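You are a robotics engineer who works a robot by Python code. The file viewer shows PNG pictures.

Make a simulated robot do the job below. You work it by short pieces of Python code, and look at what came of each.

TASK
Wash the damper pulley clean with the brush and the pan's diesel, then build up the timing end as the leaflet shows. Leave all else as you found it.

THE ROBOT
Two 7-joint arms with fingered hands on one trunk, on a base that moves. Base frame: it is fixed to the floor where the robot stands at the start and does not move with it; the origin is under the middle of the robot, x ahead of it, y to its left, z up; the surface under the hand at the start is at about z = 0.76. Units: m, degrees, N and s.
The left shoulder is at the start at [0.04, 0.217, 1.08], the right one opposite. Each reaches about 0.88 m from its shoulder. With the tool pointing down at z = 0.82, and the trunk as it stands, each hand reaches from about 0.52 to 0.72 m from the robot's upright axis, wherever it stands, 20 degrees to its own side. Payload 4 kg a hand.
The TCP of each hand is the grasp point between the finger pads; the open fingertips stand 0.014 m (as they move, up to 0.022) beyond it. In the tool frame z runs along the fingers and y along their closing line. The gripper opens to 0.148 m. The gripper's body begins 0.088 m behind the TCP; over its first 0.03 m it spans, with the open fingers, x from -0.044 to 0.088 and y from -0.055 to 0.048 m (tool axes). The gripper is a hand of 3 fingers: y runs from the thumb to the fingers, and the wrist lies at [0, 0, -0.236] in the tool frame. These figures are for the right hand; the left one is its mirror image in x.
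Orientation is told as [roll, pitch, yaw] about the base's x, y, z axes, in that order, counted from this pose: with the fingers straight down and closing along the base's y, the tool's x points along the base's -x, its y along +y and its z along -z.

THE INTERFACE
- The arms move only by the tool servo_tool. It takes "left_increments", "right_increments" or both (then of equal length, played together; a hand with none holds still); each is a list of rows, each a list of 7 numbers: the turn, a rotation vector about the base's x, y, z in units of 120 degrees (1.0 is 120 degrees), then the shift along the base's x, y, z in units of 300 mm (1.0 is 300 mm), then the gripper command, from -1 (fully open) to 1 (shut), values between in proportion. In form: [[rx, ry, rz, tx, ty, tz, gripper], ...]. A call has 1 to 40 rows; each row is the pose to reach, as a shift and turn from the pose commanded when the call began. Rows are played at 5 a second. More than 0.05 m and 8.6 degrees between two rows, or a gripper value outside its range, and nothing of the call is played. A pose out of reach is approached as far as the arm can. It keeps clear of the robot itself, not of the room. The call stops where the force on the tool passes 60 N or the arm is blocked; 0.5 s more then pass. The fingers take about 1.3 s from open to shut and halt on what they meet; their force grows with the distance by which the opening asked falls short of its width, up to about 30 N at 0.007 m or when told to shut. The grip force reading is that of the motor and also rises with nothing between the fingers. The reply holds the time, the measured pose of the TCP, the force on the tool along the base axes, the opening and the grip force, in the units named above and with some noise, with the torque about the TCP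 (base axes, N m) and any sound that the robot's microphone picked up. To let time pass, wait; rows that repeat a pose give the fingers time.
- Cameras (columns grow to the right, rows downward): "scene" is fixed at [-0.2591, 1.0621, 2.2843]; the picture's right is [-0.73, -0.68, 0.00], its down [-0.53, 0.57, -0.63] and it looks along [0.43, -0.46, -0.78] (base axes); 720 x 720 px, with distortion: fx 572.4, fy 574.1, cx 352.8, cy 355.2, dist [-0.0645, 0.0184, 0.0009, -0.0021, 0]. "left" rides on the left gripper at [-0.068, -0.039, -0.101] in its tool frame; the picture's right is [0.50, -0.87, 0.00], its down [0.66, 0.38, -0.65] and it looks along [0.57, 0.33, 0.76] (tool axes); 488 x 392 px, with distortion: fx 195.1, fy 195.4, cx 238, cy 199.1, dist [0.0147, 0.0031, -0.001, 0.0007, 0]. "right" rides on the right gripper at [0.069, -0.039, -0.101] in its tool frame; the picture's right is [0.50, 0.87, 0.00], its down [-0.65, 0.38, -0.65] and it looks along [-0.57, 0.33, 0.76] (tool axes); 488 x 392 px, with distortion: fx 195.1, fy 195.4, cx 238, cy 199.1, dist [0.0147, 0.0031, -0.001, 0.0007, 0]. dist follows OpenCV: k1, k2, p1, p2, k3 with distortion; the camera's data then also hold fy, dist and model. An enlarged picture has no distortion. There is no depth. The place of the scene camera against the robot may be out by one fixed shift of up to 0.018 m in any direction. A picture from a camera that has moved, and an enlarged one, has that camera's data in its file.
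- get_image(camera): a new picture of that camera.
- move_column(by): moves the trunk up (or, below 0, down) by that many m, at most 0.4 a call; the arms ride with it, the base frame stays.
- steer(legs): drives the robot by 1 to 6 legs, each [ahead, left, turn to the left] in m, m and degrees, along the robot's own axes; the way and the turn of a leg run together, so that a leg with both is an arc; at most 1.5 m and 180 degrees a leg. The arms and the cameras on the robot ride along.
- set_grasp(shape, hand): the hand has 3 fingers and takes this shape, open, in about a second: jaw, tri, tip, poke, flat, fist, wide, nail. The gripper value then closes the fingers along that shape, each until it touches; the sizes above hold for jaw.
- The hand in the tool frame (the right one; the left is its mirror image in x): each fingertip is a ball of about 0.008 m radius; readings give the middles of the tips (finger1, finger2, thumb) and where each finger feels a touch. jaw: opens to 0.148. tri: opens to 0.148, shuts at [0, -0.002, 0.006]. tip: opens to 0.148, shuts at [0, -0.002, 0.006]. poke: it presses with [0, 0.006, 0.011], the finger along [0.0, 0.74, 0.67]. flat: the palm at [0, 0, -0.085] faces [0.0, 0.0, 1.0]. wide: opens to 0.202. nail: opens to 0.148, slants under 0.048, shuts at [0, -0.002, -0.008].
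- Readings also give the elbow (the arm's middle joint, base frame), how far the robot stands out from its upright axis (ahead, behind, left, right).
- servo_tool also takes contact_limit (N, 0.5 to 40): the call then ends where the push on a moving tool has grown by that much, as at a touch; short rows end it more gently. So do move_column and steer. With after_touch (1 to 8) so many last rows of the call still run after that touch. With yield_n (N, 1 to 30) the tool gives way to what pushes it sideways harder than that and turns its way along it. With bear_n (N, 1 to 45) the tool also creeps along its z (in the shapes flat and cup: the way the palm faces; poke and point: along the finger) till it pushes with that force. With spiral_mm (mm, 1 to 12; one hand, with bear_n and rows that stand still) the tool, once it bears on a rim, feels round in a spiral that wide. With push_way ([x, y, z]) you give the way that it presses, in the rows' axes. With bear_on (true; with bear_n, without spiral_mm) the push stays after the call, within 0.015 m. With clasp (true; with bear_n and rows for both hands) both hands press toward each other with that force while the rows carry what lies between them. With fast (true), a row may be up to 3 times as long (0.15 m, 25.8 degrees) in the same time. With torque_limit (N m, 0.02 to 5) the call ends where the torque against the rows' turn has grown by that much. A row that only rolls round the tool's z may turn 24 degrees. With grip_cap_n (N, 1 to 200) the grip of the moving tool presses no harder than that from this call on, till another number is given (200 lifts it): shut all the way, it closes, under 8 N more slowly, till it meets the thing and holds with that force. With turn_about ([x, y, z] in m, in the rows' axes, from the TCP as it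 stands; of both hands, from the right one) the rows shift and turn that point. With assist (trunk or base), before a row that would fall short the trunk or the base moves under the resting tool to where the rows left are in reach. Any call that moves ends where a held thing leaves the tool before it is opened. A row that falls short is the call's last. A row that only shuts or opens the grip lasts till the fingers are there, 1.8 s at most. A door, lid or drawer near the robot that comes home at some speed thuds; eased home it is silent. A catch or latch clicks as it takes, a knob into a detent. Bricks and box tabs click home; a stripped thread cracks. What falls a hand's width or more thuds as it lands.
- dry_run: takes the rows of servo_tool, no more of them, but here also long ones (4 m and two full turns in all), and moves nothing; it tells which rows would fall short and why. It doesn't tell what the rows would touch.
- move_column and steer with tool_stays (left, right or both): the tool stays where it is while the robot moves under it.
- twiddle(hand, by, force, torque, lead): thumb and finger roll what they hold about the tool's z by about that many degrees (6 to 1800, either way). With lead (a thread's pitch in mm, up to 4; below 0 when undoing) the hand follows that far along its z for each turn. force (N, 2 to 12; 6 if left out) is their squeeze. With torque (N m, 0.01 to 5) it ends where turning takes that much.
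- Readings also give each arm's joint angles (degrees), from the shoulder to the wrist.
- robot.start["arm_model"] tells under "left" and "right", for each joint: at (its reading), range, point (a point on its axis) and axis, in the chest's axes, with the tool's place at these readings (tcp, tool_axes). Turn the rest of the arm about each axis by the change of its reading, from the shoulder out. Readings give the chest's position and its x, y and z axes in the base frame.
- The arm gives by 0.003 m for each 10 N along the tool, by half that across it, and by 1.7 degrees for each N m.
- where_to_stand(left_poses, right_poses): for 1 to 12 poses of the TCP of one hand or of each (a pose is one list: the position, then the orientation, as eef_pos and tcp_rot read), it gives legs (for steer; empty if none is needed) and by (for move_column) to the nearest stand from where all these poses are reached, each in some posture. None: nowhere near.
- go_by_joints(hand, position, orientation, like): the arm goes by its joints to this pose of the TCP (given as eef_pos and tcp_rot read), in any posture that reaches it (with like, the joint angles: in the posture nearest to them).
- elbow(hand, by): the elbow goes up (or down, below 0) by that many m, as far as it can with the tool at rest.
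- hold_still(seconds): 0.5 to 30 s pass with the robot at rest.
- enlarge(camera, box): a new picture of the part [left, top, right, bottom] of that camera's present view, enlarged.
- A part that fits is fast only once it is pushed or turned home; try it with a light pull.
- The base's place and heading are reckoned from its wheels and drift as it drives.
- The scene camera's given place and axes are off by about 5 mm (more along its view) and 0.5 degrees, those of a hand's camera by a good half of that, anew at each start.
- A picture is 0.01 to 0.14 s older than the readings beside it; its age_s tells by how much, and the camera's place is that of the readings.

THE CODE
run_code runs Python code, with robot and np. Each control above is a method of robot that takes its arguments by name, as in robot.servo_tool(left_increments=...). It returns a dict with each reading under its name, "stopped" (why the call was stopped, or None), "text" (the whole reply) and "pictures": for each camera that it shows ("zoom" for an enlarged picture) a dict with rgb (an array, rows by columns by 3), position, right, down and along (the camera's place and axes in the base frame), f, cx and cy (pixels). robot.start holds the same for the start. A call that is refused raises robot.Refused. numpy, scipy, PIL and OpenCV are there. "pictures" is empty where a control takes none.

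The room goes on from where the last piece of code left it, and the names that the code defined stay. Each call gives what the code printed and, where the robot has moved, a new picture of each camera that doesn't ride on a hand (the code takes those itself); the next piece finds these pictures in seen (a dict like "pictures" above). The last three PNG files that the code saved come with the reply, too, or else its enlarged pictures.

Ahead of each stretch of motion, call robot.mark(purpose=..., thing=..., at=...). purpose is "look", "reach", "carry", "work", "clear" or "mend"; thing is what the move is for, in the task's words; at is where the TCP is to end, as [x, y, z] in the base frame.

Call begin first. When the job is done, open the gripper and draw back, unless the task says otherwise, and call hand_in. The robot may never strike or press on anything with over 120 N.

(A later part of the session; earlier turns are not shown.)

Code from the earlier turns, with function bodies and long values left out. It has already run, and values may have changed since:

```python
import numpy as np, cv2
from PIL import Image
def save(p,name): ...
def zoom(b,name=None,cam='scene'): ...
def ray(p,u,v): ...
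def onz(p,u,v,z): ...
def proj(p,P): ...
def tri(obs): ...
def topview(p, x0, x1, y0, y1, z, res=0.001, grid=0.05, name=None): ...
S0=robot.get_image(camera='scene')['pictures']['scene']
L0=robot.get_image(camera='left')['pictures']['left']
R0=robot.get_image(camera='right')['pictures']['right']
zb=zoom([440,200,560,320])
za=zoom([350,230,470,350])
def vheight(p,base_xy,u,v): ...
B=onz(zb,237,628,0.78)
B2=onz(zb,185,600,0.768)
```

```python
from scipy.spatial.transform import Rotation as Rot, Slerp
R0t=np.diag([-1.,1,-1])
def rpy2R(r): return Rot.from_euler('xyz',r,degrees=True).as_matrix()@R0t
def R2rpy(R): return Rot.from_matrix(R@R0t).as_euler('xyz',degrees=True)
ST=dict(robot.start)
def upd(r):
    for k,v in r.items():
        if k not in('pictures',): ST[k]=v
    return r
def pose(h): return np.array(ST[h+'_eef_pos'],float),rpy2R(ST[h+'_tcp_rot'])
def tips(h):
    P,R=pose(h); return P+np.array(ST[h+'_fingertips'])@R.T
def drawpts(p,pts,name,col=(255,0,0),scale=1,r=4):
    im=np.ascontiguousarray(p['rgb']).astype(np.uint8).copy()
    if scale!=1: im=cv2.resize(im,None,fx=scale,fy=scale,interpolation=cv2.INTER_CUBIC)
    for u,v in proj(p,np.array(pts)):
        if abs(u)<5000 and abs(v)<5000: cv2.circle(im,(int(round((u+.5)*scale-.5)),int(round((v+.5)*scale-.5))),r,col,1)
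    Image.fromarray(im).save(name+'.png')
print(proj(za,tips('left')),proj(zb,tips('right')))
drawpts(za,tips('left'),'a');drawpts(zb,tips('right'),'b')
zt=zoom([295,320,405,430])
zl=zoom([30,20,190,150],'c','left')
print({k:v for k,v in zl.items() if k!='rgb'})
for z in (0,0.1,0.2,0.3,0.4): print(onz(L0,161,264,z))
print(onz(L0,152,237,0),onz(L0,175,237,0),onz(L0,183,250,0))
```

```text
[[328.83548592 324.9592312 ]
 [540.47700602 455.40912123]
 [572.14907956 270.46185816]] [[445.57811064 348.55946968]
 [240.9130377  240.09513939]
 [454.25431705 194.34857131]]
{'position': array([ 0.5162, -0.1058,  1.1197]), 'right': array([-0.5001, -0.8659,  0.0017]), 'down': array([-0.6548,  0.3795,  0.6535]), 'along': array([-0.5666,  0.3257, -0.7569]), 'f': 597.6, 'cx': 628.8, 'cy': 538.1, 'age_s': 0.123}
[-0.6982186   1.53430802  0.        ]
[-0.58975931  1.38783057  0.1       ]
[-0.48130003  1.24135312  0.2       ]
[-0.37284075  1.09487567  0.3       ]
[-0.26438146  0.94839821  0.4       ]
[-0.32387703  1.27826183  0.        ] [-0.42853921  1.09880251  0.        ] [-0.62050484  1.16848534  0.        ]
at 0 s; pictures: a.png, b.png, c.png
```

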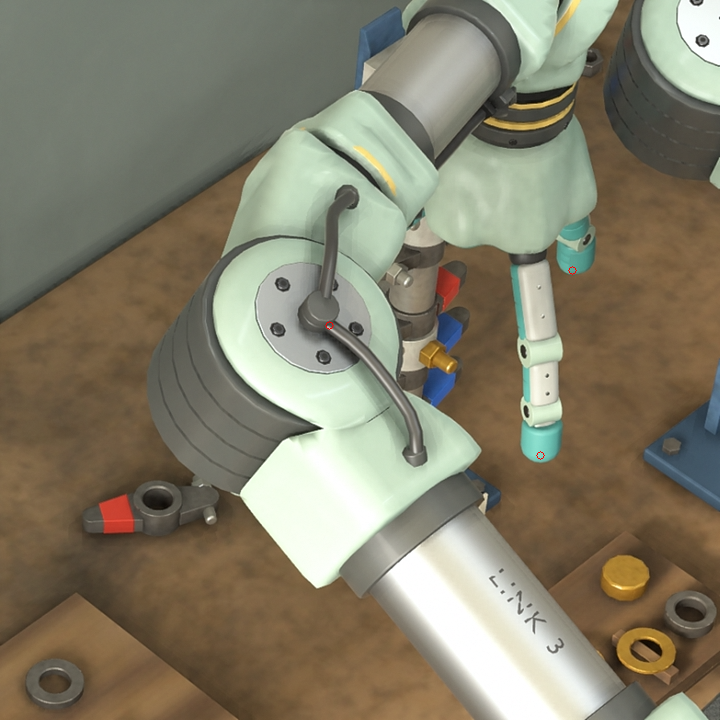

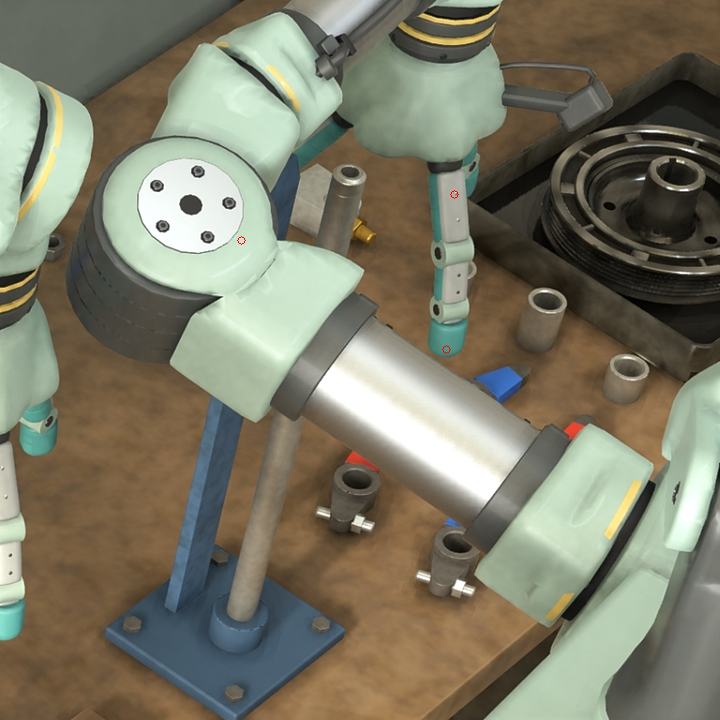

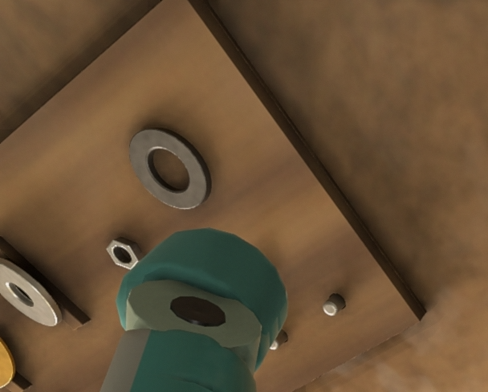

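```python
print('washer',tri([(zt,420,156),(zl,170,169)]))
print('nut',tri([(zt,362,229),(zl,121,253)]))
print('dowel top',tri([(zt,570,214),(zl,330,309)]))
print('tray corner',tri([(zt,658,227),(zl,419,318)]))
zbz=zoom([170,490,230,550],'a')
zbr=zoom([135,450,245,560])
for z in (0.79,0.80):
    c=[onz(zbr,*uv,z) for uv in [(322,440),(548,455),(437,404),(428,480)]]
    print(np.round(c,4),np.linalg.norm(c[0]-c[1]),np.linalg.norm(c[2]-c[3]),np.degrees(np.arctan2(*(c[0]-c[1])[[1,0]])))
topview(zbr,0.38,0.66,0.70,1.02,0.795,0.0004,0.02,'b');
r=robot.where_to_stand(left_poses=[[0.47,0.895,0.79,0,0,35],[0.47,0.895,0.95,0,0,35]]);print(r)
```

```text
washer (array([0.58331227, 0.11473639, 0.78300818]), [np.float64(0.0029387148281348487), np.float64(0.0029387148281347832)])
nut (array([0.572189  , 0.17203081, 0.78364215]), [np.float64(0.0024747592909903065), np.float64(0.0024747592909904297)])
dowel top (array([0.49677189, 0.09547025, 0.79064112]), [np.float64(0.0022195441633566884), np.float64(0.0022195441633566927)])
tray corner (array([0.46558986, 0.06271305, 0.77735374]), [np.float64(0.0009194756874335987), np.float64(0.0009194756874336977)])
[[0.5159 0.9086 0.79  ]
 [0.4398 0.8473 0.79  ]
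 [0.4928 0.8652 0.79  ]
 [0.4684 0.8888 0.79  ]] 0.09771570294893721 0.033964494723587806 38.831097647049035
[[0.5107 0.9096 0.8   ]
 [0.4351 0.8488 0.8   ]
 [0.4878 0.8665 0.8   ]
 [0.4635 0.89   0.8   ]] 0.09706178002215567 0.033737201042776804 38.83109764704912
{'stopped': None, 'text': 'legs: [[0.075, 0.375, 0.0]]\nby: 0.0', 'legs': [[0.075, 0.375, 0.0]], 'by': 0.0, 'pictures': {}}
at 0 s; pictures: scene, a.png, b.png
```

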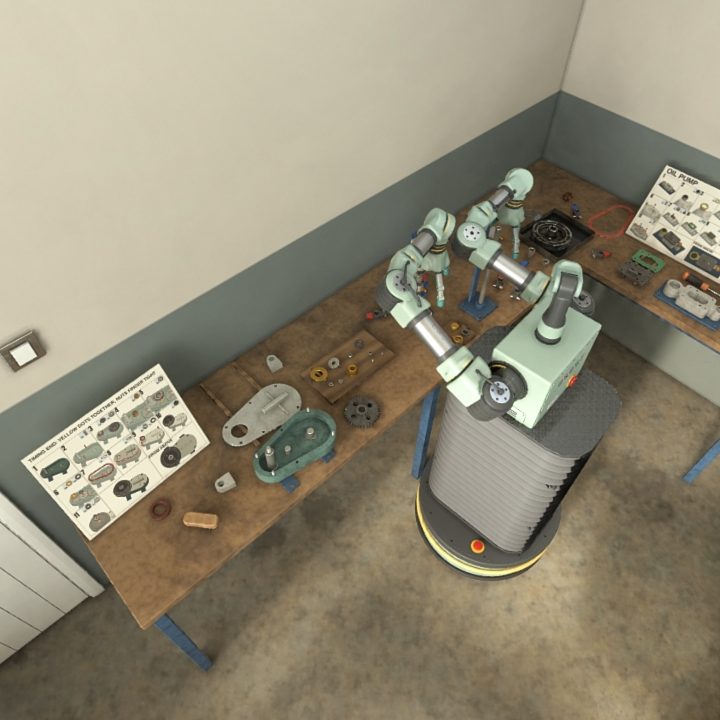

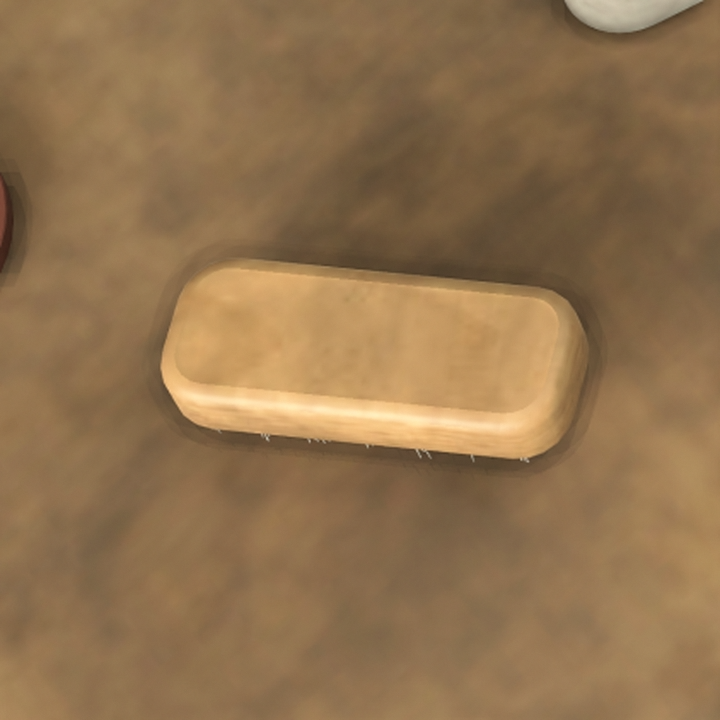

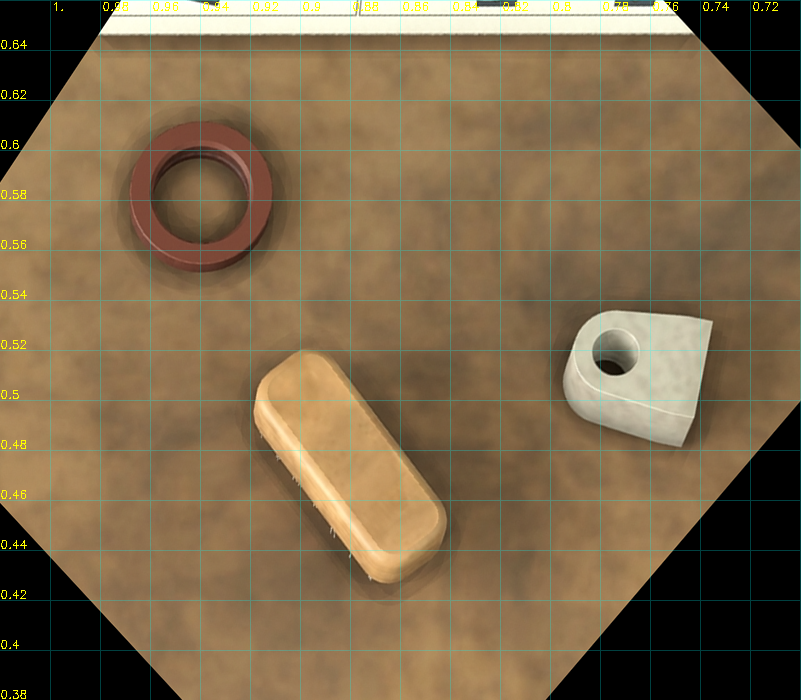

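```python
GR={'left':-1.0,'right':-1.0}
def gw(w,full=0.148): return float(np.clip(1-2*w/full,-1,1))
def _R(r): 
    r=np.asarray(r,float); return r if r.shape==(3,3) else rpy2R(r)
def plan(h,wps,v=0.04,w=7.5,blend=0.04,n=None,start=None,ease=True):
    """wps: list of (P, rpy or R or None, g or None). returns absolute poses per row"""
    P0,Rs=start if start is not None else pose(h)
    pts=[(P0,Rs,GR[h])]
    for P,r,g in wps:
        pts.append((pts[-1][0] if P is None else np.array(P,float),pts[-1][1] if r is None else _R(r),pts[-1][2] if g is None else g))
    seg=[]
    for a,b in zip(pts[:-1],pts[1:]):
        ang=np.degrees(Rot.from_matrix(b[1]@a[1].T).magnitude())
        seg.append(max(np.linalg.norm(b[0]-a[0])/v,ang/w,abs(b[2]-a[2])/0.5,1e-3))
    S=np.r_[0,np.cumsum(seg)]
    def lin(s):
        i=min(np.searchsorted(S,s,side='right')-1,len(seg)-1); t=(s-S[i])/seg[i]; a,b=pts[i],pts[i+1]
        return a[0]+t*(b[0]-a[0]),Rot.from_rotvec(t*Rot.from_matrix(b[1]@a[1].T).as_rotvec()).as_matrix()@a[1],a[2]+t*(b[2]-a[2])
    def at(s):
        P,R,g=lin(s)
        for i in range(1,len(pts)-1):
            bl=min(blend/v,seg[i-1]/2,seg[i]/2)
            if abs(s-S[i])<bl:
                t=(s-S[i]+bl)/(2*bl); A=lin(S[i]-bl)[0];C=lin(S[i]+bl)[0]
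                P=(1-t)**2*A+2*t*(1-t)*pts[i][0]+t*t*C
        return P,R,g
    L=S[-1]
    if n is None: n=max(1,int(np.ceil(L+(1.5 if ease and L>1 else 0))))
    if ease and n>=4:
        wt=np.ones(n); wt[0]=0.5; wt[-1]=0.3; wt[-2]=0.7
    else: wt=np.ones(n)
    ss=np.cumsum(wt)/wt.sum()*L
    return [at(s) for s in ss]
def torows(h,ps,start=None):
    P0,Rs=start if start is not None else pose(h)
    return [[*map(float,np.degrees(Rot.from_matrix(R@Rs.T).as_rotvec())/120),*map(float,(P-P0)/0.3),float(np.clip(g,-1,1))] for P,R,g in ps]
def brief(r,hs=('left','right')):
    s='t=%.1f stop=%s'%(r.get('t',-1),r['stopped'])
    for h in hs:
        s+='\n %s P=%s rot=%s F=%s T=%s w=%.4f gf=%.1f'%(h,np.round(r[h+'_eef_pos'],4).tolist(),np.round(r[h+'_tcp_rot'],1).tolist(),np.round(r[h+'_ft_force'],1).tolist(),np.round(r[h+'_ft_torque'],2).tolist(),r[h+'_gripper_width'],r[h+'_gripper_force'])
    known=('t:','left_eef','left_tcp','left_ft','left_gripper','left_shape','left_fingertips','left_joint','left_elbow','right_eef','right_tcp','right_ft','right_gripper','right_shape','right_fingertips','right_joint','right_elbow','trunk travel','robot x','stands out','chest ')
    ex=[l for l in r['text'].split('\n') if l.strip() and not l.startswith(known)]
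    if ex: s+='\n | '+'\n | '.join(ex)
    print(s)
def play(ps,quiet=False,**kw):
    """ps: dict hand-> list of absolute poses"""
    n=max(len(v) for v in ps.values())
    ps={h:v+[v[-1]]*(n-len(v)) for h,v in ps.items()}
    i=0
    while i<n:
        m=n-i if n-i<=40 else (40 if n-i>48 else (n-i)//2)
        a={h+'_increments':torows(h,v[i:i+m]) for h,v in ps.items()}
        r=upd(robot.servo_tool(**a,**kw))
        for h,v in ps.items(): GR[h]=float(v[i+m-1][2])
        i+=m
        if r['stopped']: break
    if not quiet: brief(r,tuple(ps))
    return r
def move(h,wps,v=0.04,w=7.5,blend=0.04,n=None,hold=0,quiet=False,ease=True,**kw):
    ps=plan(h,wps,v,w,blend,n,ease=ease); ps+= [ps[-1]]*hold
    return play({h:ps},quiet,**kw)
def move2(lw,rw,v=0.04,w=7.5,blend=0.04,**kw):
    n=max(len(plan('left',lw,v,w,blend)),len(plan('right',rw,v,w,blend)))
    return play({'left':plan('left',lw,v,w,blend,n),'right':plan('right',rw,v,w,blend,n)},**kw)
def dry(h,wps,v=0.045,w=8):
    ps=plan(h,wps,v,w)
    if len(ps)>40: ps=plan(h,wps,v,w,n=40)
    r=robot.dry_run(**{h+'_increments':torows(h,ps)}); print('dry:',r['text']); return r
def drive(legs,**kw):
    r=upd(robot.steer(legs=legs,**kw)); brief(r); print(' base',r['robot x, y, heading'],'chest',r['chest position'],'out',r['stands out']); return r
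def cam(c,name=None,scale=2):
    p=robot.get_image(camera=c)['pictures'][c]
    if name: Image.fromarray(cv2.resize(np.asarray(p['rgb']),None,fx=scale,fy=scale,interpolation=cv2.INTER_CUBIC)).save(name+'.png')
    return p
robot.mark(purpose='reach',thing='brush',at=[0.477,0.878,0.79])
r=drive([[-0.16,0,0],[0.03,0.62,0]])
```

```text
t=4.6 stop=None
 left P=[0.3244, 0.5419, 1.0181] rot=[0.3, 0.1, -1.5] F=[-0.3, -0.6, -0.7] T=[0.01, -0.03, 0.01] w=0.1477 gf=0.0
 right P=[0.272, 0.1797, 1.0035] rot=[0.2, 0.1, -1.5] F=[0.0, -0.8, -0.4] T=[-0.01, 0.02, 0.01] w=0.1478 gf=0.1
 base [-0.124, 0.6258, -1.4] chest [-0.1161, 0.6186, 1.0794] out [0.542, 0.276, 0.276, 0.522]
at 5 s; pictures: scene
```

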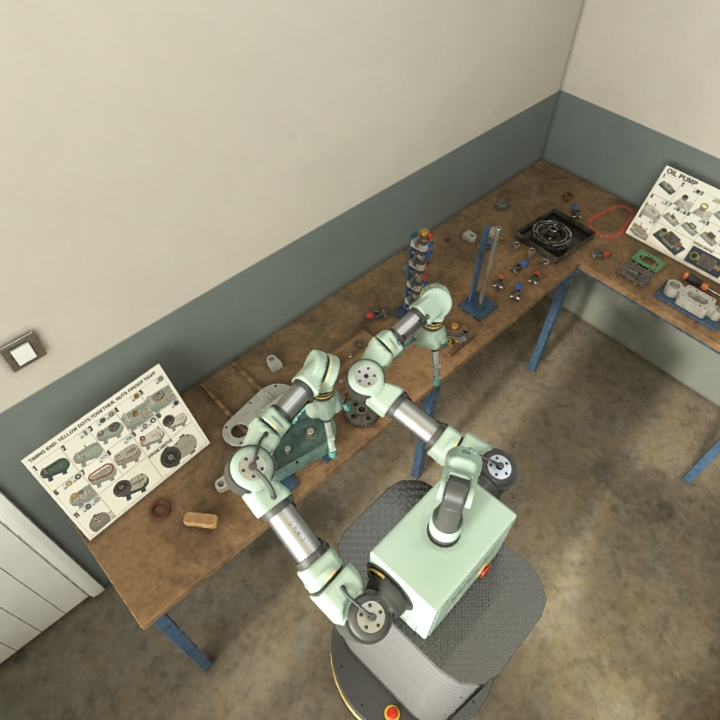

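```python
zc1=zoom([440,170,560,290],'a'); zc2=zoom([360,210,480,330],'b'); zc3=zoom([480,180,530,230],'c')
print('crank gear',onz(zc3,310,340,0.785))
```

```text
crank gear [ 0.66739456 -0.89559245  0.785     ]
at 5 s; pictures: a.png, b.png, c.png
```

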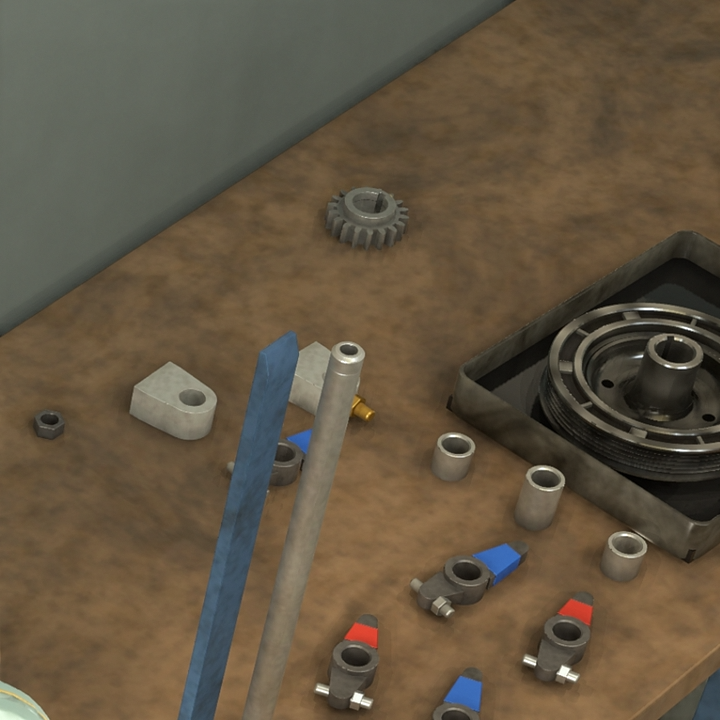

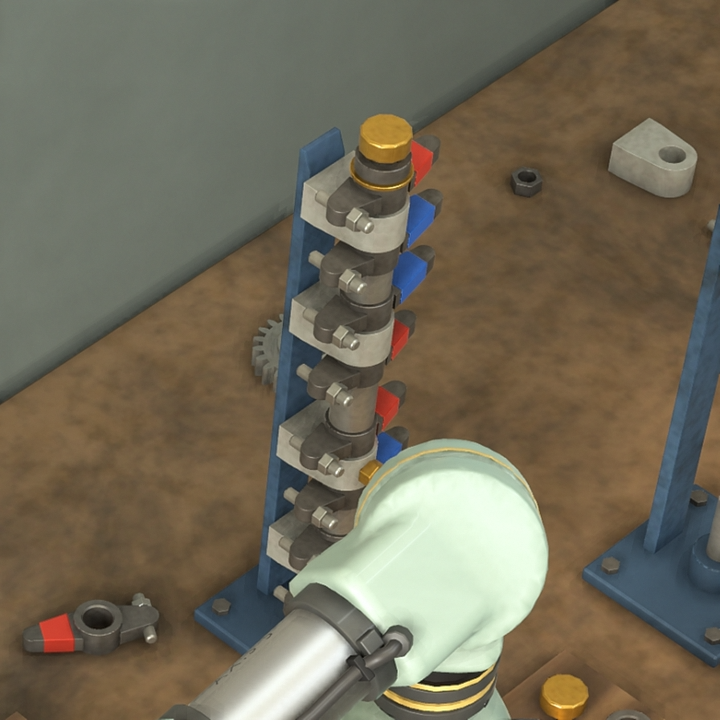

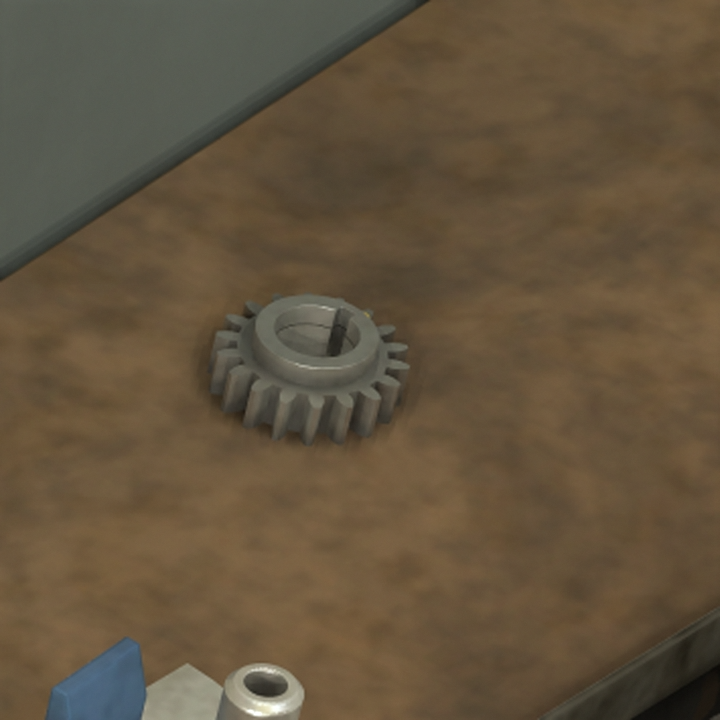

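```python
def ydir(yaw): a=np.radians(yaw); return np.array([-np.sin(a),np.cos(a),0])
def xdir(yaw): a=np.radians(yaw); return np.array([np.cos(a),np.sin(a),0])
Pb=np.array([0.477,0.878,0.79])+0.009*ydir(37.5)
wp=[(Pb+[-0.02,-0.05,0.14],[0,0,33],gw(0.085)),(Pb+[0,0,0.07],[0,0,37.5],gw(0.08))]
dry('left',wp+[(Pb,None,None)])
r=move('left',wp)
pL=cam('left','a')
topview(pL,0.40,0.56,0.79,0.97,0.79,0.00025,0.02,'b');
print(ST['left_fingertips'])
```

```text
dry: every row is in reach
left fingertips at the last pose, as now bent (base frame): [[0.501, 0.963, 0.784], [0.389, 0.876, 0.784], [0.52, 0.822, 0.785]]
t=8.3 stop=None
 left P=[0.4712, 0.8843, 0.8586] rot=[0.0, 0.2, 37.2] F=[0.4, 0.3, 0.2] T=[0.01, 0.01, -0.01] w=0.0801 gf=0.0
 | left joints allow a turn about the tool's z of: [120.0, -240.0]
[[-0.0423, 0.0239, 0.0062], [0.0418, 0.0237, 0.0055], [0.0001, -0.048, 0.0057]]
at 8 s; pictures: scene, a.png, b.png
```

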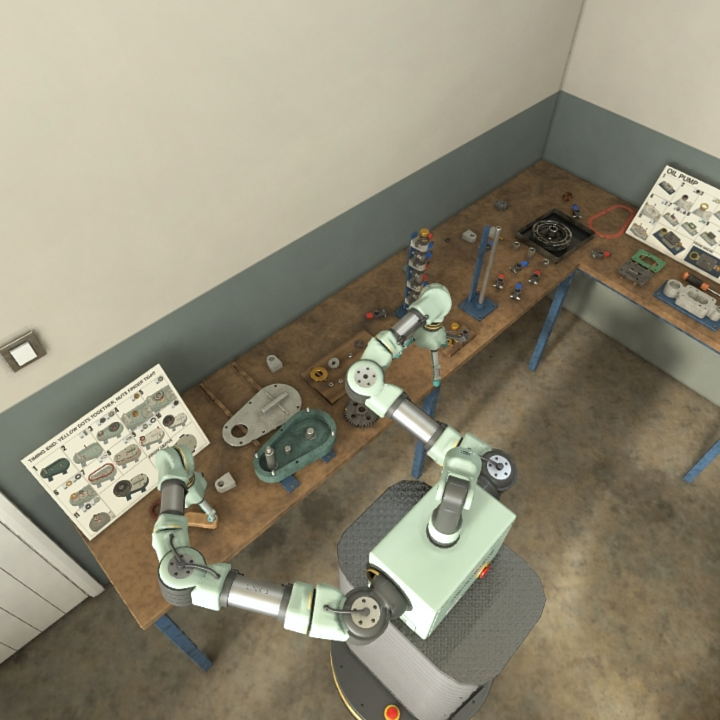

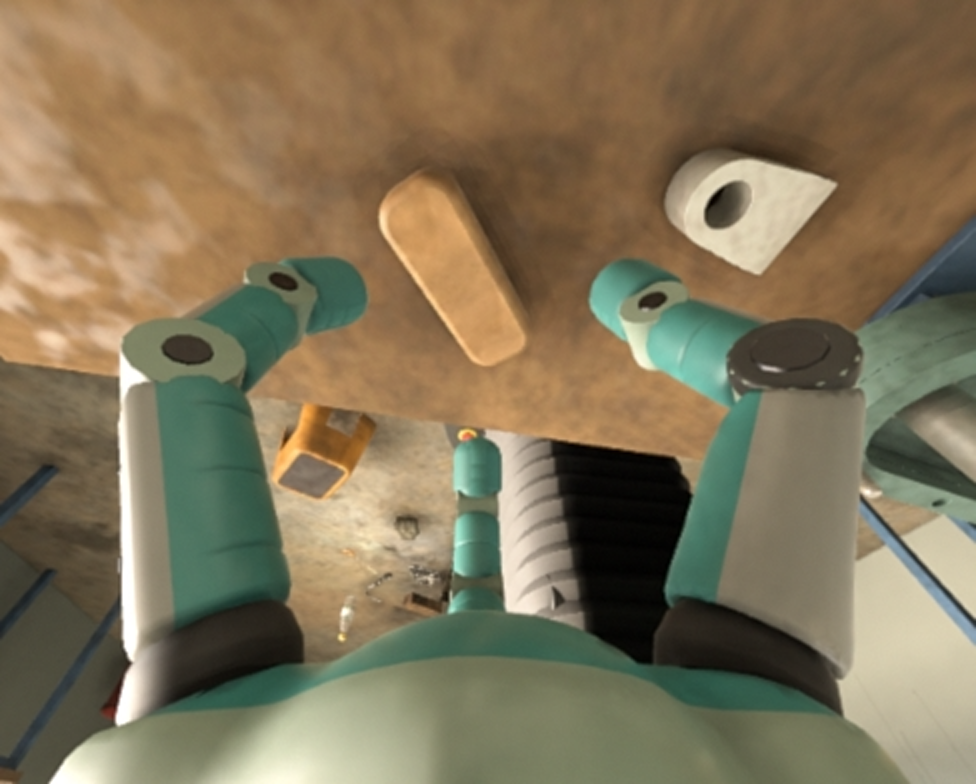

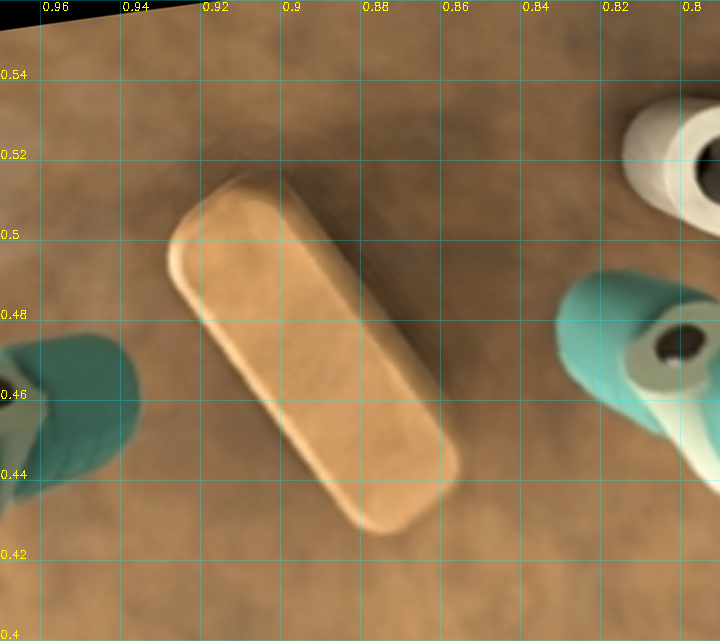

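```python
zL1=zoom([170,70,290,190],'a','left')
Pb=np.array([0.470,0.892,0.80])+0.008*ydir(37)
r=move('left',[(Pb+[0,0,0.03],[0,0,37],gw(0.08)),(Pb,None,None)],v=0.03)
zL2=zoom([140,90,340,290],'b','left')
zs=zoom([160,470,240,550],'c')
```

```text
t=9.6 stop=None
 left P=[0.464, 0.9013, 0.8015] rot=[0.0, -0.2, 37.3] F=[0.4, 0.5, -0.1] T=[0.0, 0.01, 0.02] w=0.0801 gf=0.1
 | left joints allow a turn about the tool's z of: [130.0, -240.0]
at 10 s; pictures: scene, a.png, b.png, c.png
```

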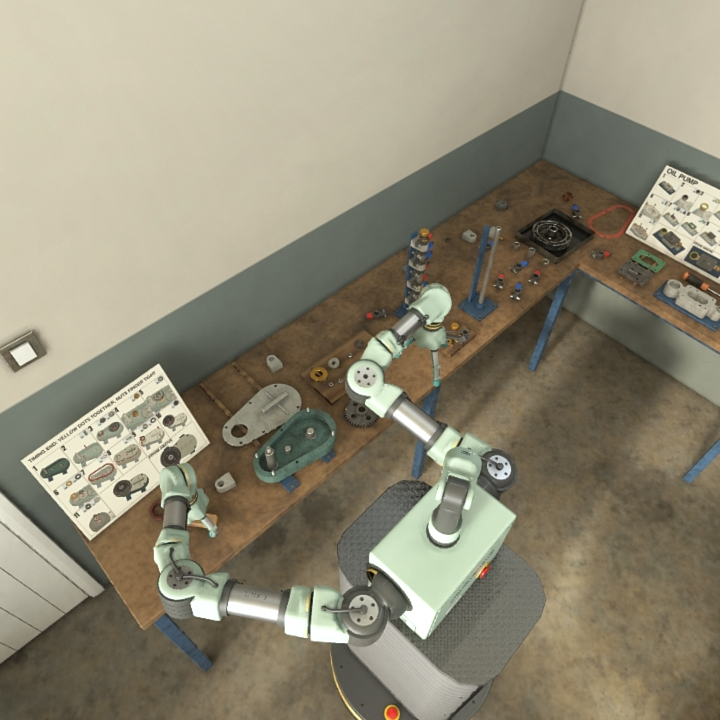

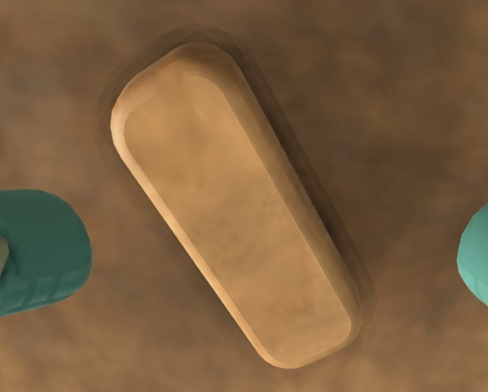

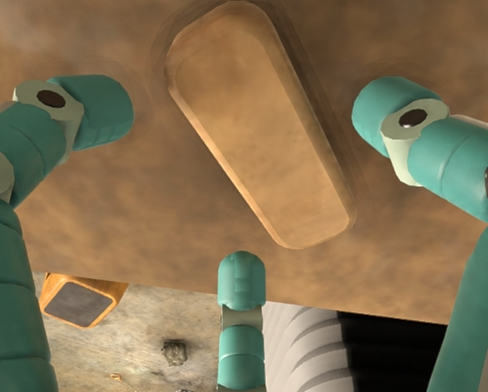

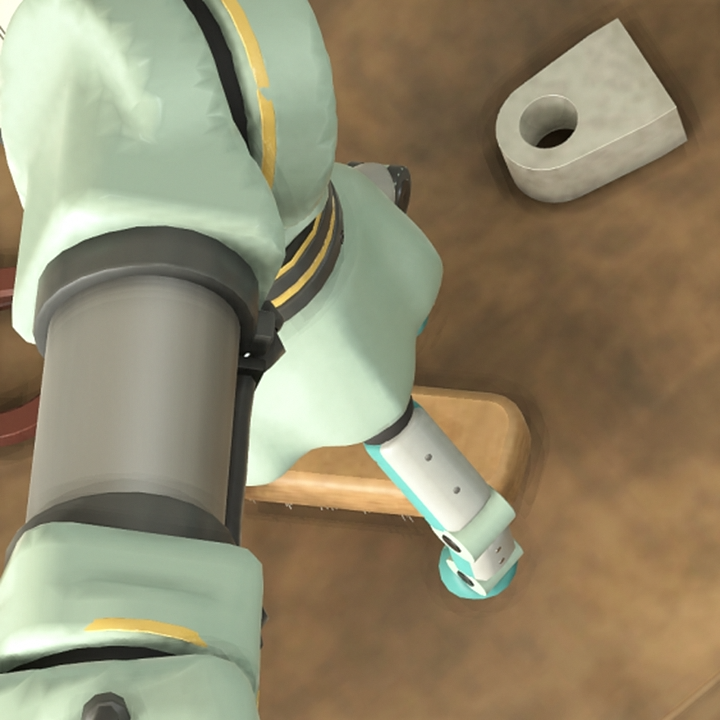

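```python
def sweep(pa,pb,x0,x1,y0,y1,zs,res=0.0004):
    out=[]
    for z in zs:
        A=cv2.cvtColor(topview(pa,x0,x1,y0,y1,z,res,0),cv2.COLOR_RGB2GRAY).astype(float)
        B=cv2.cvtColor(topview(pb,x0,x1,y0,y1,z,res,0),cv2.COLOR_RGB2GRAY).astype(float)
        m=(A>0)&(B>0)
        A=A-cv2.GaussianBlur(A,(0,0),8);B=B-cv2.GaussianBlur(B,(0,0),8)
        m=cv2.erode(m.astype(np.uint8),np.ones((15,15)))>0
        out.append(np.corrcoef(A[m],B[m])[0,1] if m.sum()>50 else 0)
    return np.array(out)
zs_=np.arange(0.765,0.80,0.002)
print(np.c_[zs_,sweep(zL1,zL2,0.425,0.505,0.855,0.93,zs_)].round(3).T)
print(tri([(zL1,290,364),(zL2,298,246)]),tri([(zL1,124,128),(zL2,176,78)]))
topview(zL2,0.40,0.56,0.82,0.97,0.783,0.00025,0.01,'b');
```

```text
[[0.765 0.767 0.769 0.771 0.773 0.775 0.777 0.779 0.781 0.783 0.785 0.787
  0.789 0.791 0.793 0.795 0.797 0.799]
 [0.442 0.424 0.407 0.392 0.38  0.367 0.355 0.345 0.337 0.333 0.328 0.312
  0.289 0.262 0.237 0.216 0.194 0.175]]
(array([0.42620094, 0.87108809, 0.78649674]), [np.float64(0.0007664052181257799), np.float64(0.0007664052181257618)]) (array([0.49760467, 0.92311975, 0.79605698]), [np.float64(0.0002831636221715078), np.float64(0.00028316362217156027)])
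at 10 s; pictures: b.png
```

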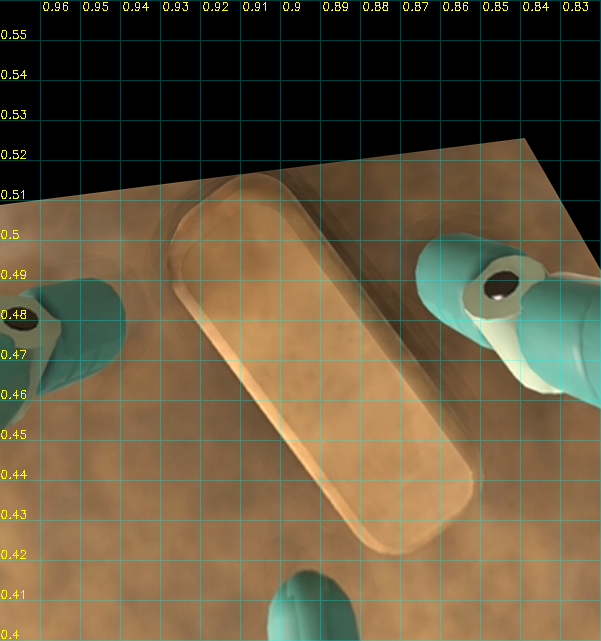

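```python
r=move('left',[([0.4635,0.898,0.787],[0,0,37],None)],v=0.01,contact_limit=6)
r=move('left',[(None,None,1.0)],n=1,hold=1,grip_cap_n=25)
print(ST['left_fingertips'])
zL3=zoom([140,90,340,290],'b','left')
```

```text
t=10.8 stop=None
 left P=[0.4635, 0.8988, 0.7861] rot=[0.0, -0.2, 37.2] F=[0.1, -1.5, 0.0] T=[0.0, -0.01, -0.01] w=0.0801 gf=0.1
 | left joints allow a turn about the tool's z of: [130.0, -240.0]
t=12.8 stop=None
 left P=[0.4636, 0.8989, 0.7858] rot=[0.0, -0.2, 37.2] F=[0.6, -0.8, -0.1] T=[0.01, -0.01, 0.01] w=0.0409 gf=24.4
 | left_mean force: [-0.07, 0.11, -0.03]
 | left_touch: [[-0.0039, 0.0092, 0.0002], [0.0032, 0.0091, -0.0015], [-0.0004, -0.0284, 0.0055]]
 | right_mean force: [-0.17, -0.08, 0.06]
 | left joints allow a turn about the tool's z of: [130.0, -240.0]
[[-0.0053, 0.0121, -0.0018], [0.0056, 0.0119, -0.001], [0.0, -0.0328, 0.0058]]
at 13 s; pictures: scene, b.png
```

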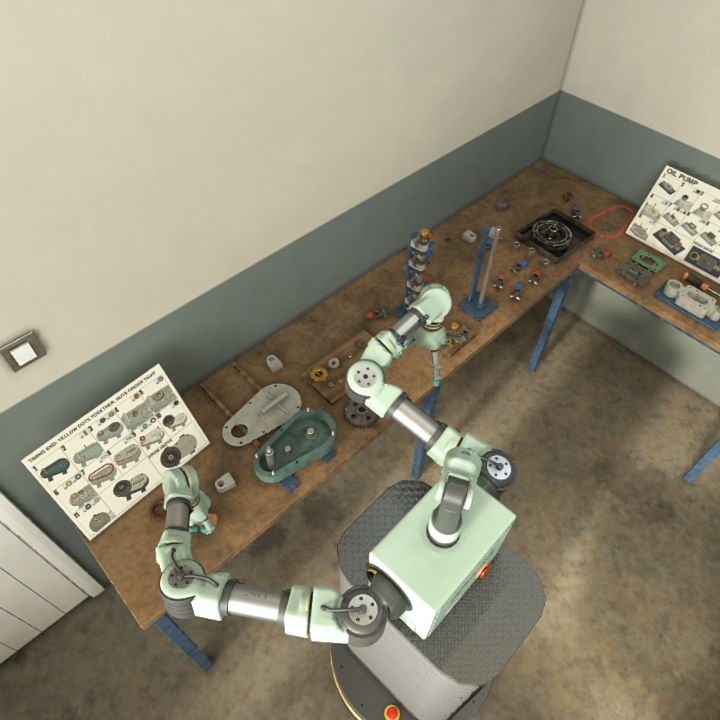

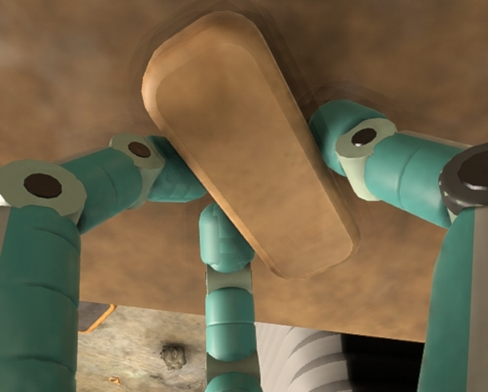

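```python
BRUSH_HOME=(pose('left'),dict(base=ST['robot x, y, heading']))
robot.mark(purpose='carry',thing='brush',at=[0.4635,0.899,0.86])
r=move('left',[([0.4635,0.899,0.85],None,None)],v=0.025)
print(ST['left_fingertips'])
zL4=zoom([140,90,340,290],'b','left')
zs=zoom([165,475,245,555],'c')
```

```text
t=14.3 stop=None
 left P=[0.4628, 0.898, 0.8519] rot=[0.0, -0.2, 37.2] F=[0.5, -0.1, 0.0] T=[-0.01, -0.02, 0.01] w=0.0388 gf=25.0
 | left_touch: [[-0.0049, 0.0087, 0.0001], [0.004, 0.0088, -0.0001], [0.0, -0.0277, 0.0046]]
 | left joints allow a turn about the tool's z of: [120.0, -240.0]
[[-0.0058, 0.0125, -0.0006], [0.0056, 0.0123, 0.0], [-0.0002, -0.0321, 0.006]]
at 14 s; pictures: scene, b.png, c.png
```

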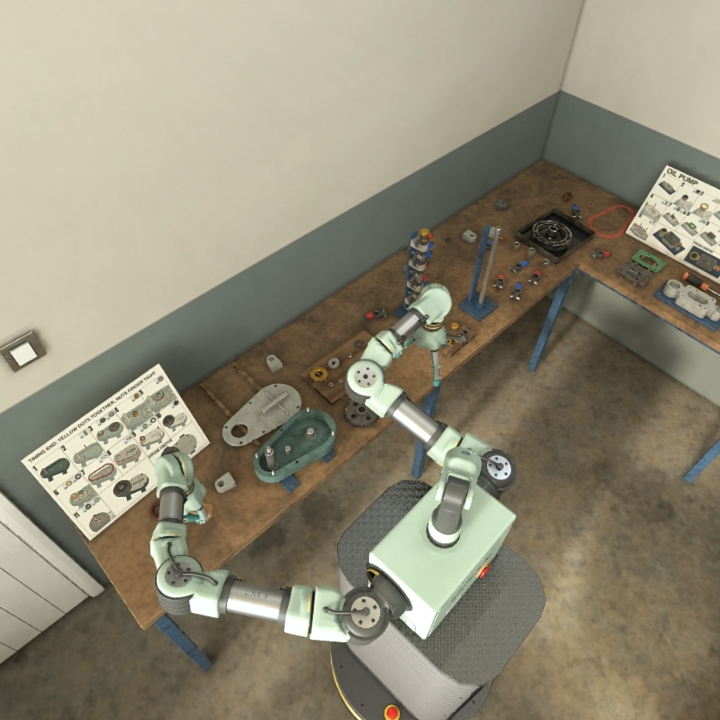

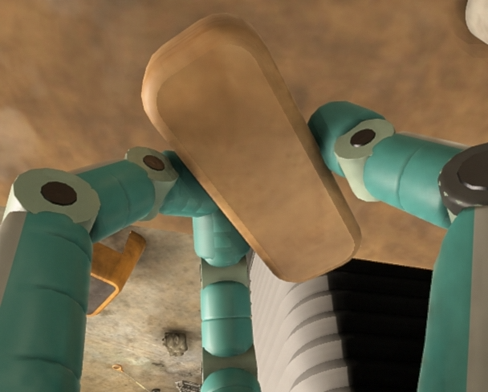

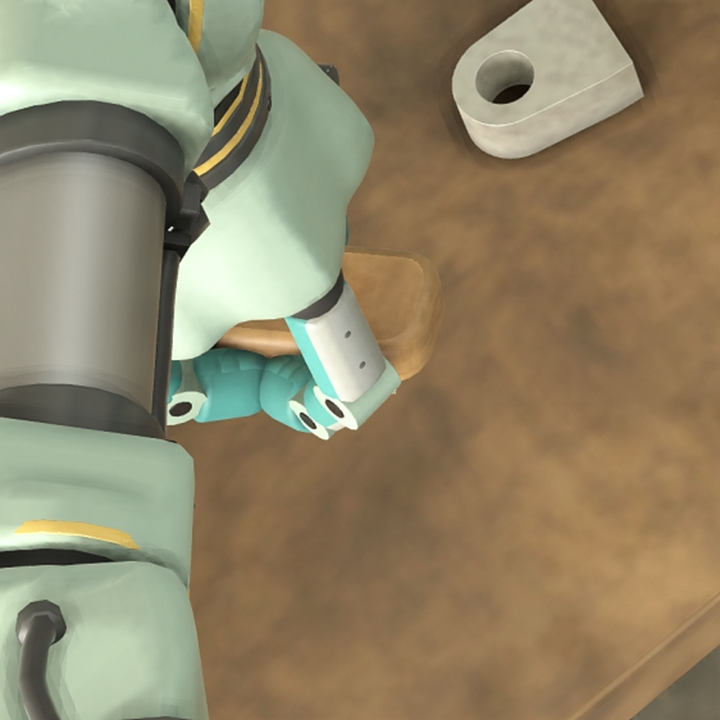

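```python
zk=zoom([470,170,670,370])
topview(zk,-0.1,0.8,-1.35,-0.25,0.76,0.001,0.05,'a')
S1=cam('scene')
print('legs',onz(S1,533,369,0),onz(S1,688,481,0),onz(S1,417,476,0))
zp=zoom([510,195,600,285],'b')
topview(zp,0.24,0.56,-1.06,-0.72,0.81,0.0004,0.02,'c');
```

```text
legs [ 0.26637549 -0.85602561  0.        ] [-0.58856011 -0.78831294  0.        ] [0.32833965 0.00952515 0.        ]
at 14 s; pictures: a.png, b.png, c.png
```

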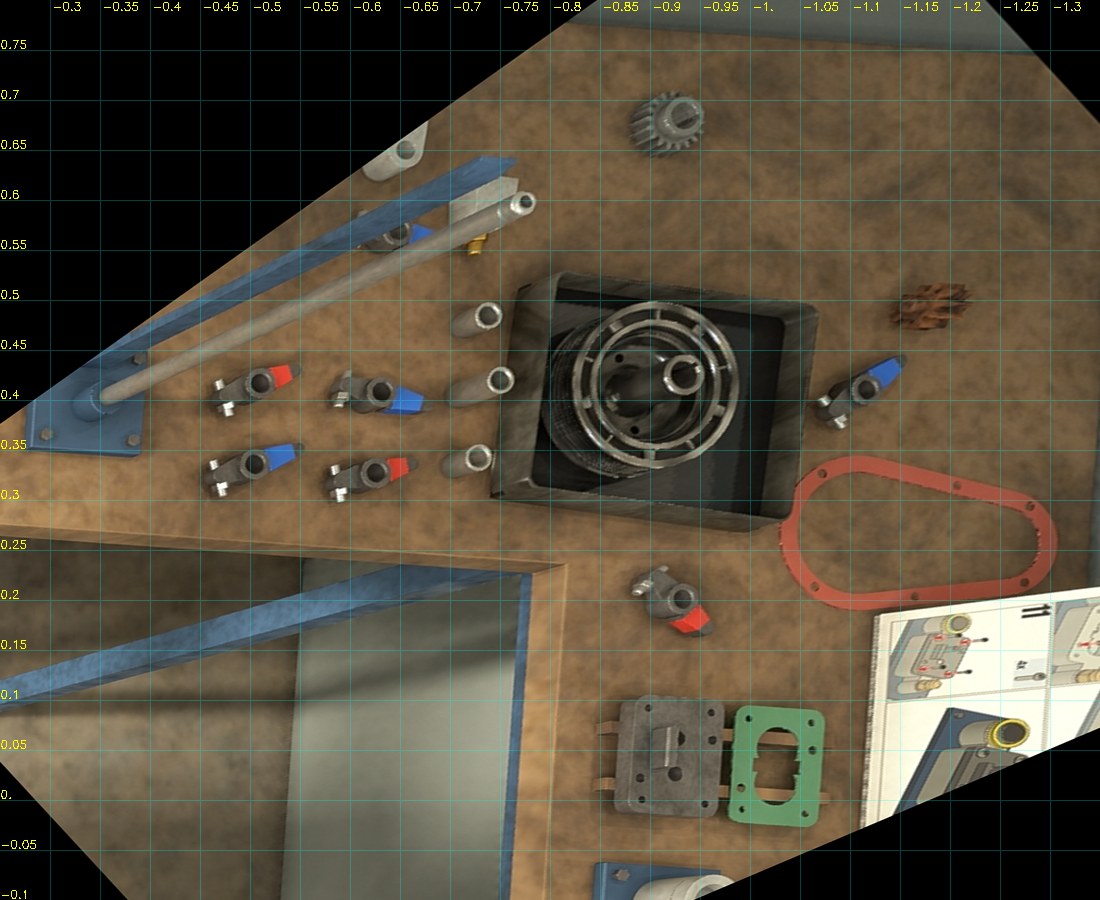

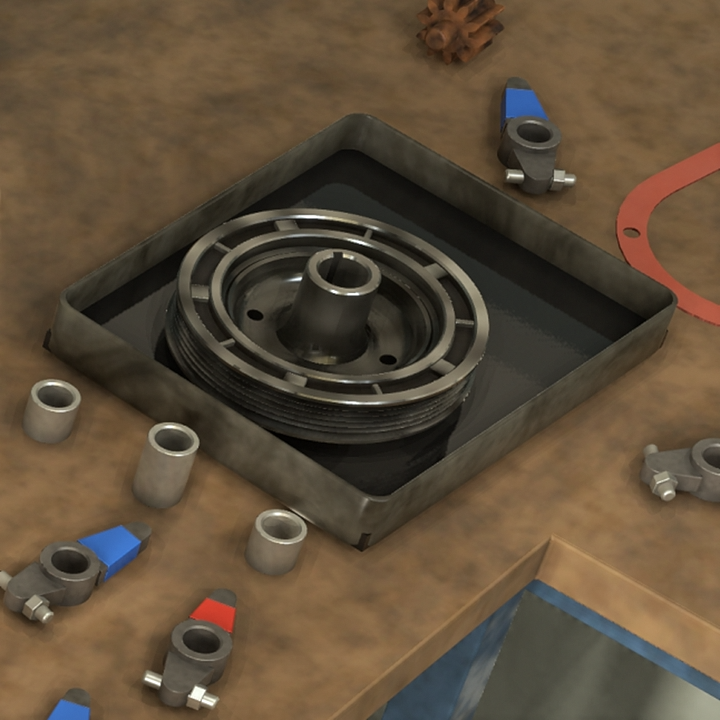

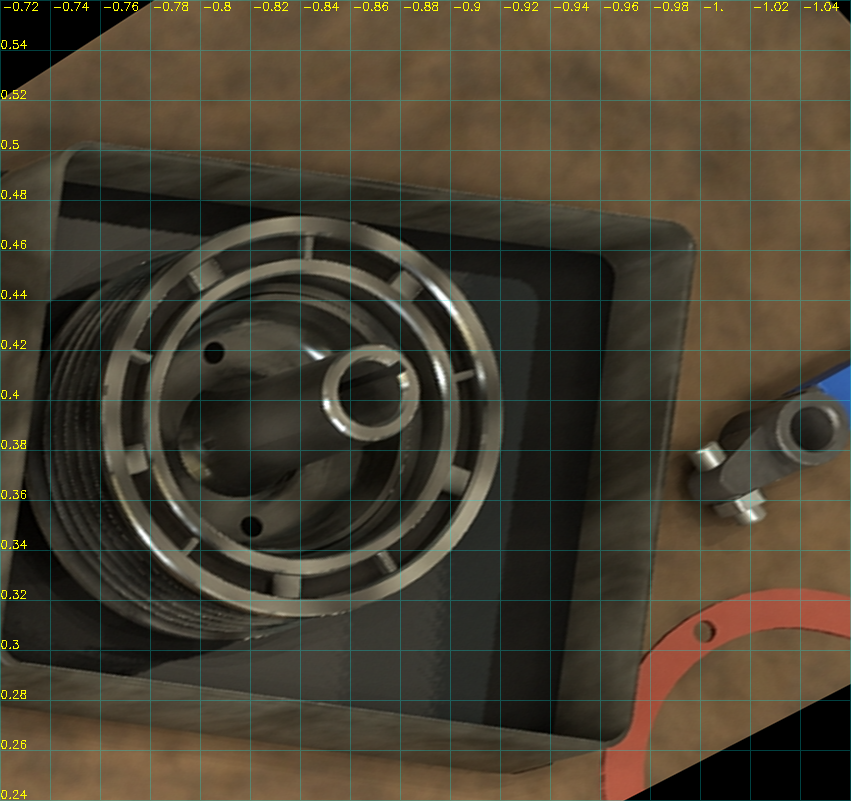

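```python
AM=robot.start['arm_model']
def fk(h,q=None,chest=None,axes=None):
    m=AM[h]; q=np.array(ST[h+'_joint angles'] if q is None else q,float)
    T=np.eye(4); pts=[]
    for i in range(7):
        p=np.array(m['point'][i]); a=np.array(m['axis'][i]); a=a/np.linalg.norm(a)
        pts.append(T[:3,:3]@p+T[:3,3])
        Rj=Rot.from_rotvec(a*np.radians(q[i]-m['at'][i])).as_matrix()
        Tj=np.eye(4);Tj[:3,:3]=Rj;Tj[:3,3]=p-Rj@p; T=T@Tj
    pts.append(T[:3,:3]@np.array(m['tcp'])+T[:3,3])
    C=np.array(ST['chest position'] if chest is None else chest); A=np.array(ST['chest axes'] if axes is None else axes).T
    return np.array(pts)@A.T+C, A@T[:3,:3]@np.array(m['tool_axes']).T
STANDS=[(0.386,-0.323,1.135,0.012),(0.428,-0.333,1.12,0.02),(0.55,-0.135,1.15,0.055),(0.59,-0.135,1.12,0.02)]
def armpts(h,q=None,chest=None,axes=None):
    p,R=fk(h,q,chest,axes); out=[]
    for a,b,rad in [(p[1],p[3],0.06),(p[3],p[5],0.055),(p[5],p[7]-0.09*R[:,2],0.055)]:
        out+=[(a+t*(b-a),rad) for t in np.linspace(0,1,8)]
    sx=-1 if h=='left' else 1
    out.append((p[7]+R@[sx*0.075,-0.042,-0.105],0.03))
    for t in np.array(ST[h+'_fingertips']):
        out+=[(p[7]+R@t,0.012),(p[7]+R@[t[0]*1.1,t[1]*1.1,-0.04],0.015)]
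    return out
def clear(pts):
    best=(9,None)
    for P,rad in pts:
        for x,y,zt_,rs in STANDS:
            d=np.sqrt(max(0,np.hypot(P[0]-x,P[1]-y)-rs)**2+max(0,P[2]-zt_)**2)-rad
            if d<best[0]: best=(round(float(d),3),np.round(P,2).tolist(),(x,y))
    return best
def legpath(b,legs,n=20):
    x,y,th=b; out=[]
    for a,l,t in legs:
        for i in range(n):
            m=np.radians(th+t/n/2); x+=(a*np.cos(m)-l*np.sin(m))/n; y+=(a*np.sin(m)+l*np.cos(m))/n; th+=t/n; out.append((x,y,th))
    return out
def legto(b,g):
    d=np.array(g[:2])-np.array(b[:2]); t=g[2]-b[2]; m=np.radians(b[2]+t/2)
    k=1 if abs(t)<1e-3 else np.radians(t/2)/np.sin(np.radians(t/2))
    return [float(k*(d[0]*np.cos(m)+d[1]*np.sin(m))),float(k*(-d[0]*np.sin(m)+d[1]*np.cos(m))),float(t)]
def legsto(gs):
    b=ST['robot x, y, heading']; out=[]
    for g in gs: out.append(legto(b,g)); b=g
    return out
def drivecheck(legs,dz=0):
    b0=np.array(ST['robot x, y, heading'])
    for h in('left','right'):
        pts=armpts(h); best=(9,)
        for b in legpath(b0,legs):
            Rz=Rot.from_euler('z',b[2]-b0[2],degrees=True).as_matrix()
            c=clear([(Rz@(P-[b0[0],b0[1],0])+[b[0],b[1],dz],r) for P,r in pts])
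            if c[0]<best[0]: best=c+(np.round(b,2).tolist(),)
        print(h,best)
    print('end',np.round(b,3))
print(fk('left')[0].round(3),ST['left_elbow'])
print('junk',onz(pL,203,263,0),onz(pL,213,287,0),onz(pL,174,276,0))
robot.mark(purpose='carry',thing='brush',at=[0.30,-0.70,0.96])
r=move('left',[([0.43,0.85,0.93],[0,0,25],None),([0.33,0.70,0.96],[0,0,0],None)])
print(ST['left_elbow'],ST['left_joint angles'])
drivecheck([[-0.06,-0.83,-17]])
drivecheck(legsto([(-0.26,-0.2,-18),(-0.07,-0.48,-38)]))
```

```text
[[-0.077  0.768  1.08 ]
 [-0.076  0.838  1.08 ]
 [ 0.008  0.907  1.093]
 [ 0.223  1.046  1.12 ]
 [ 0.311  1.014  1.114]
 [ 0.458  0.898  1.091]
 [ 0.458  0.898  1.036]
 [ 0.459  0.898  0.855]] [0.2226, 1.0444, 1.1199]
junk [-1.08410314  1.00644211  0.        ] [-1.54801289  0.89579425  0.        ] [-1.35658138  1.28819065  0.        ]
t=17.2 stop=None
 left P=[0.3285, 0.7007, 0.9592] rot=[-0.3, 0.5, -0.2] F=[0.3, -0.2, -1.1] T=[0.0, 0.0, 0.01] w=0.0388 gf=24.5
 | left_touch: [[-0.0044, 0.0085, -0.0004], [0.004, 0.0087, -0.0002], [-0.0003, -0.0275, 0.0052]]
 | left joints allow a turn about the tool's z of: [120.0, -250.0]
[0.2466, 0.9698, 1.1912] [109.8, 27.4, -95.0, 106.2, -106.3, 108.0, -45.3]
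left (0.153, [0.2, -0.25, 1.07], (0.386, -0.323), [-0.31, -0.14, -17.55])
right (0.162, [0.21, -0.25, 1.05], (0.386, -0.323), [-0.19, 0.22, -9.9])
end [ -0.325  -0.179 -18.4  ]
left (-0.013, [0.36, -0.34, 1.18], (0.386, -0.323), [-0.09, -0.43, -35.0])
right (0.128, [0.25, -0.26, 1.05], (0.386, -0.323), [-0.16, 0.21, -9.7])
end [ -0.07  -0.48 -38.  ]
at 17 s; pictures: scene
```

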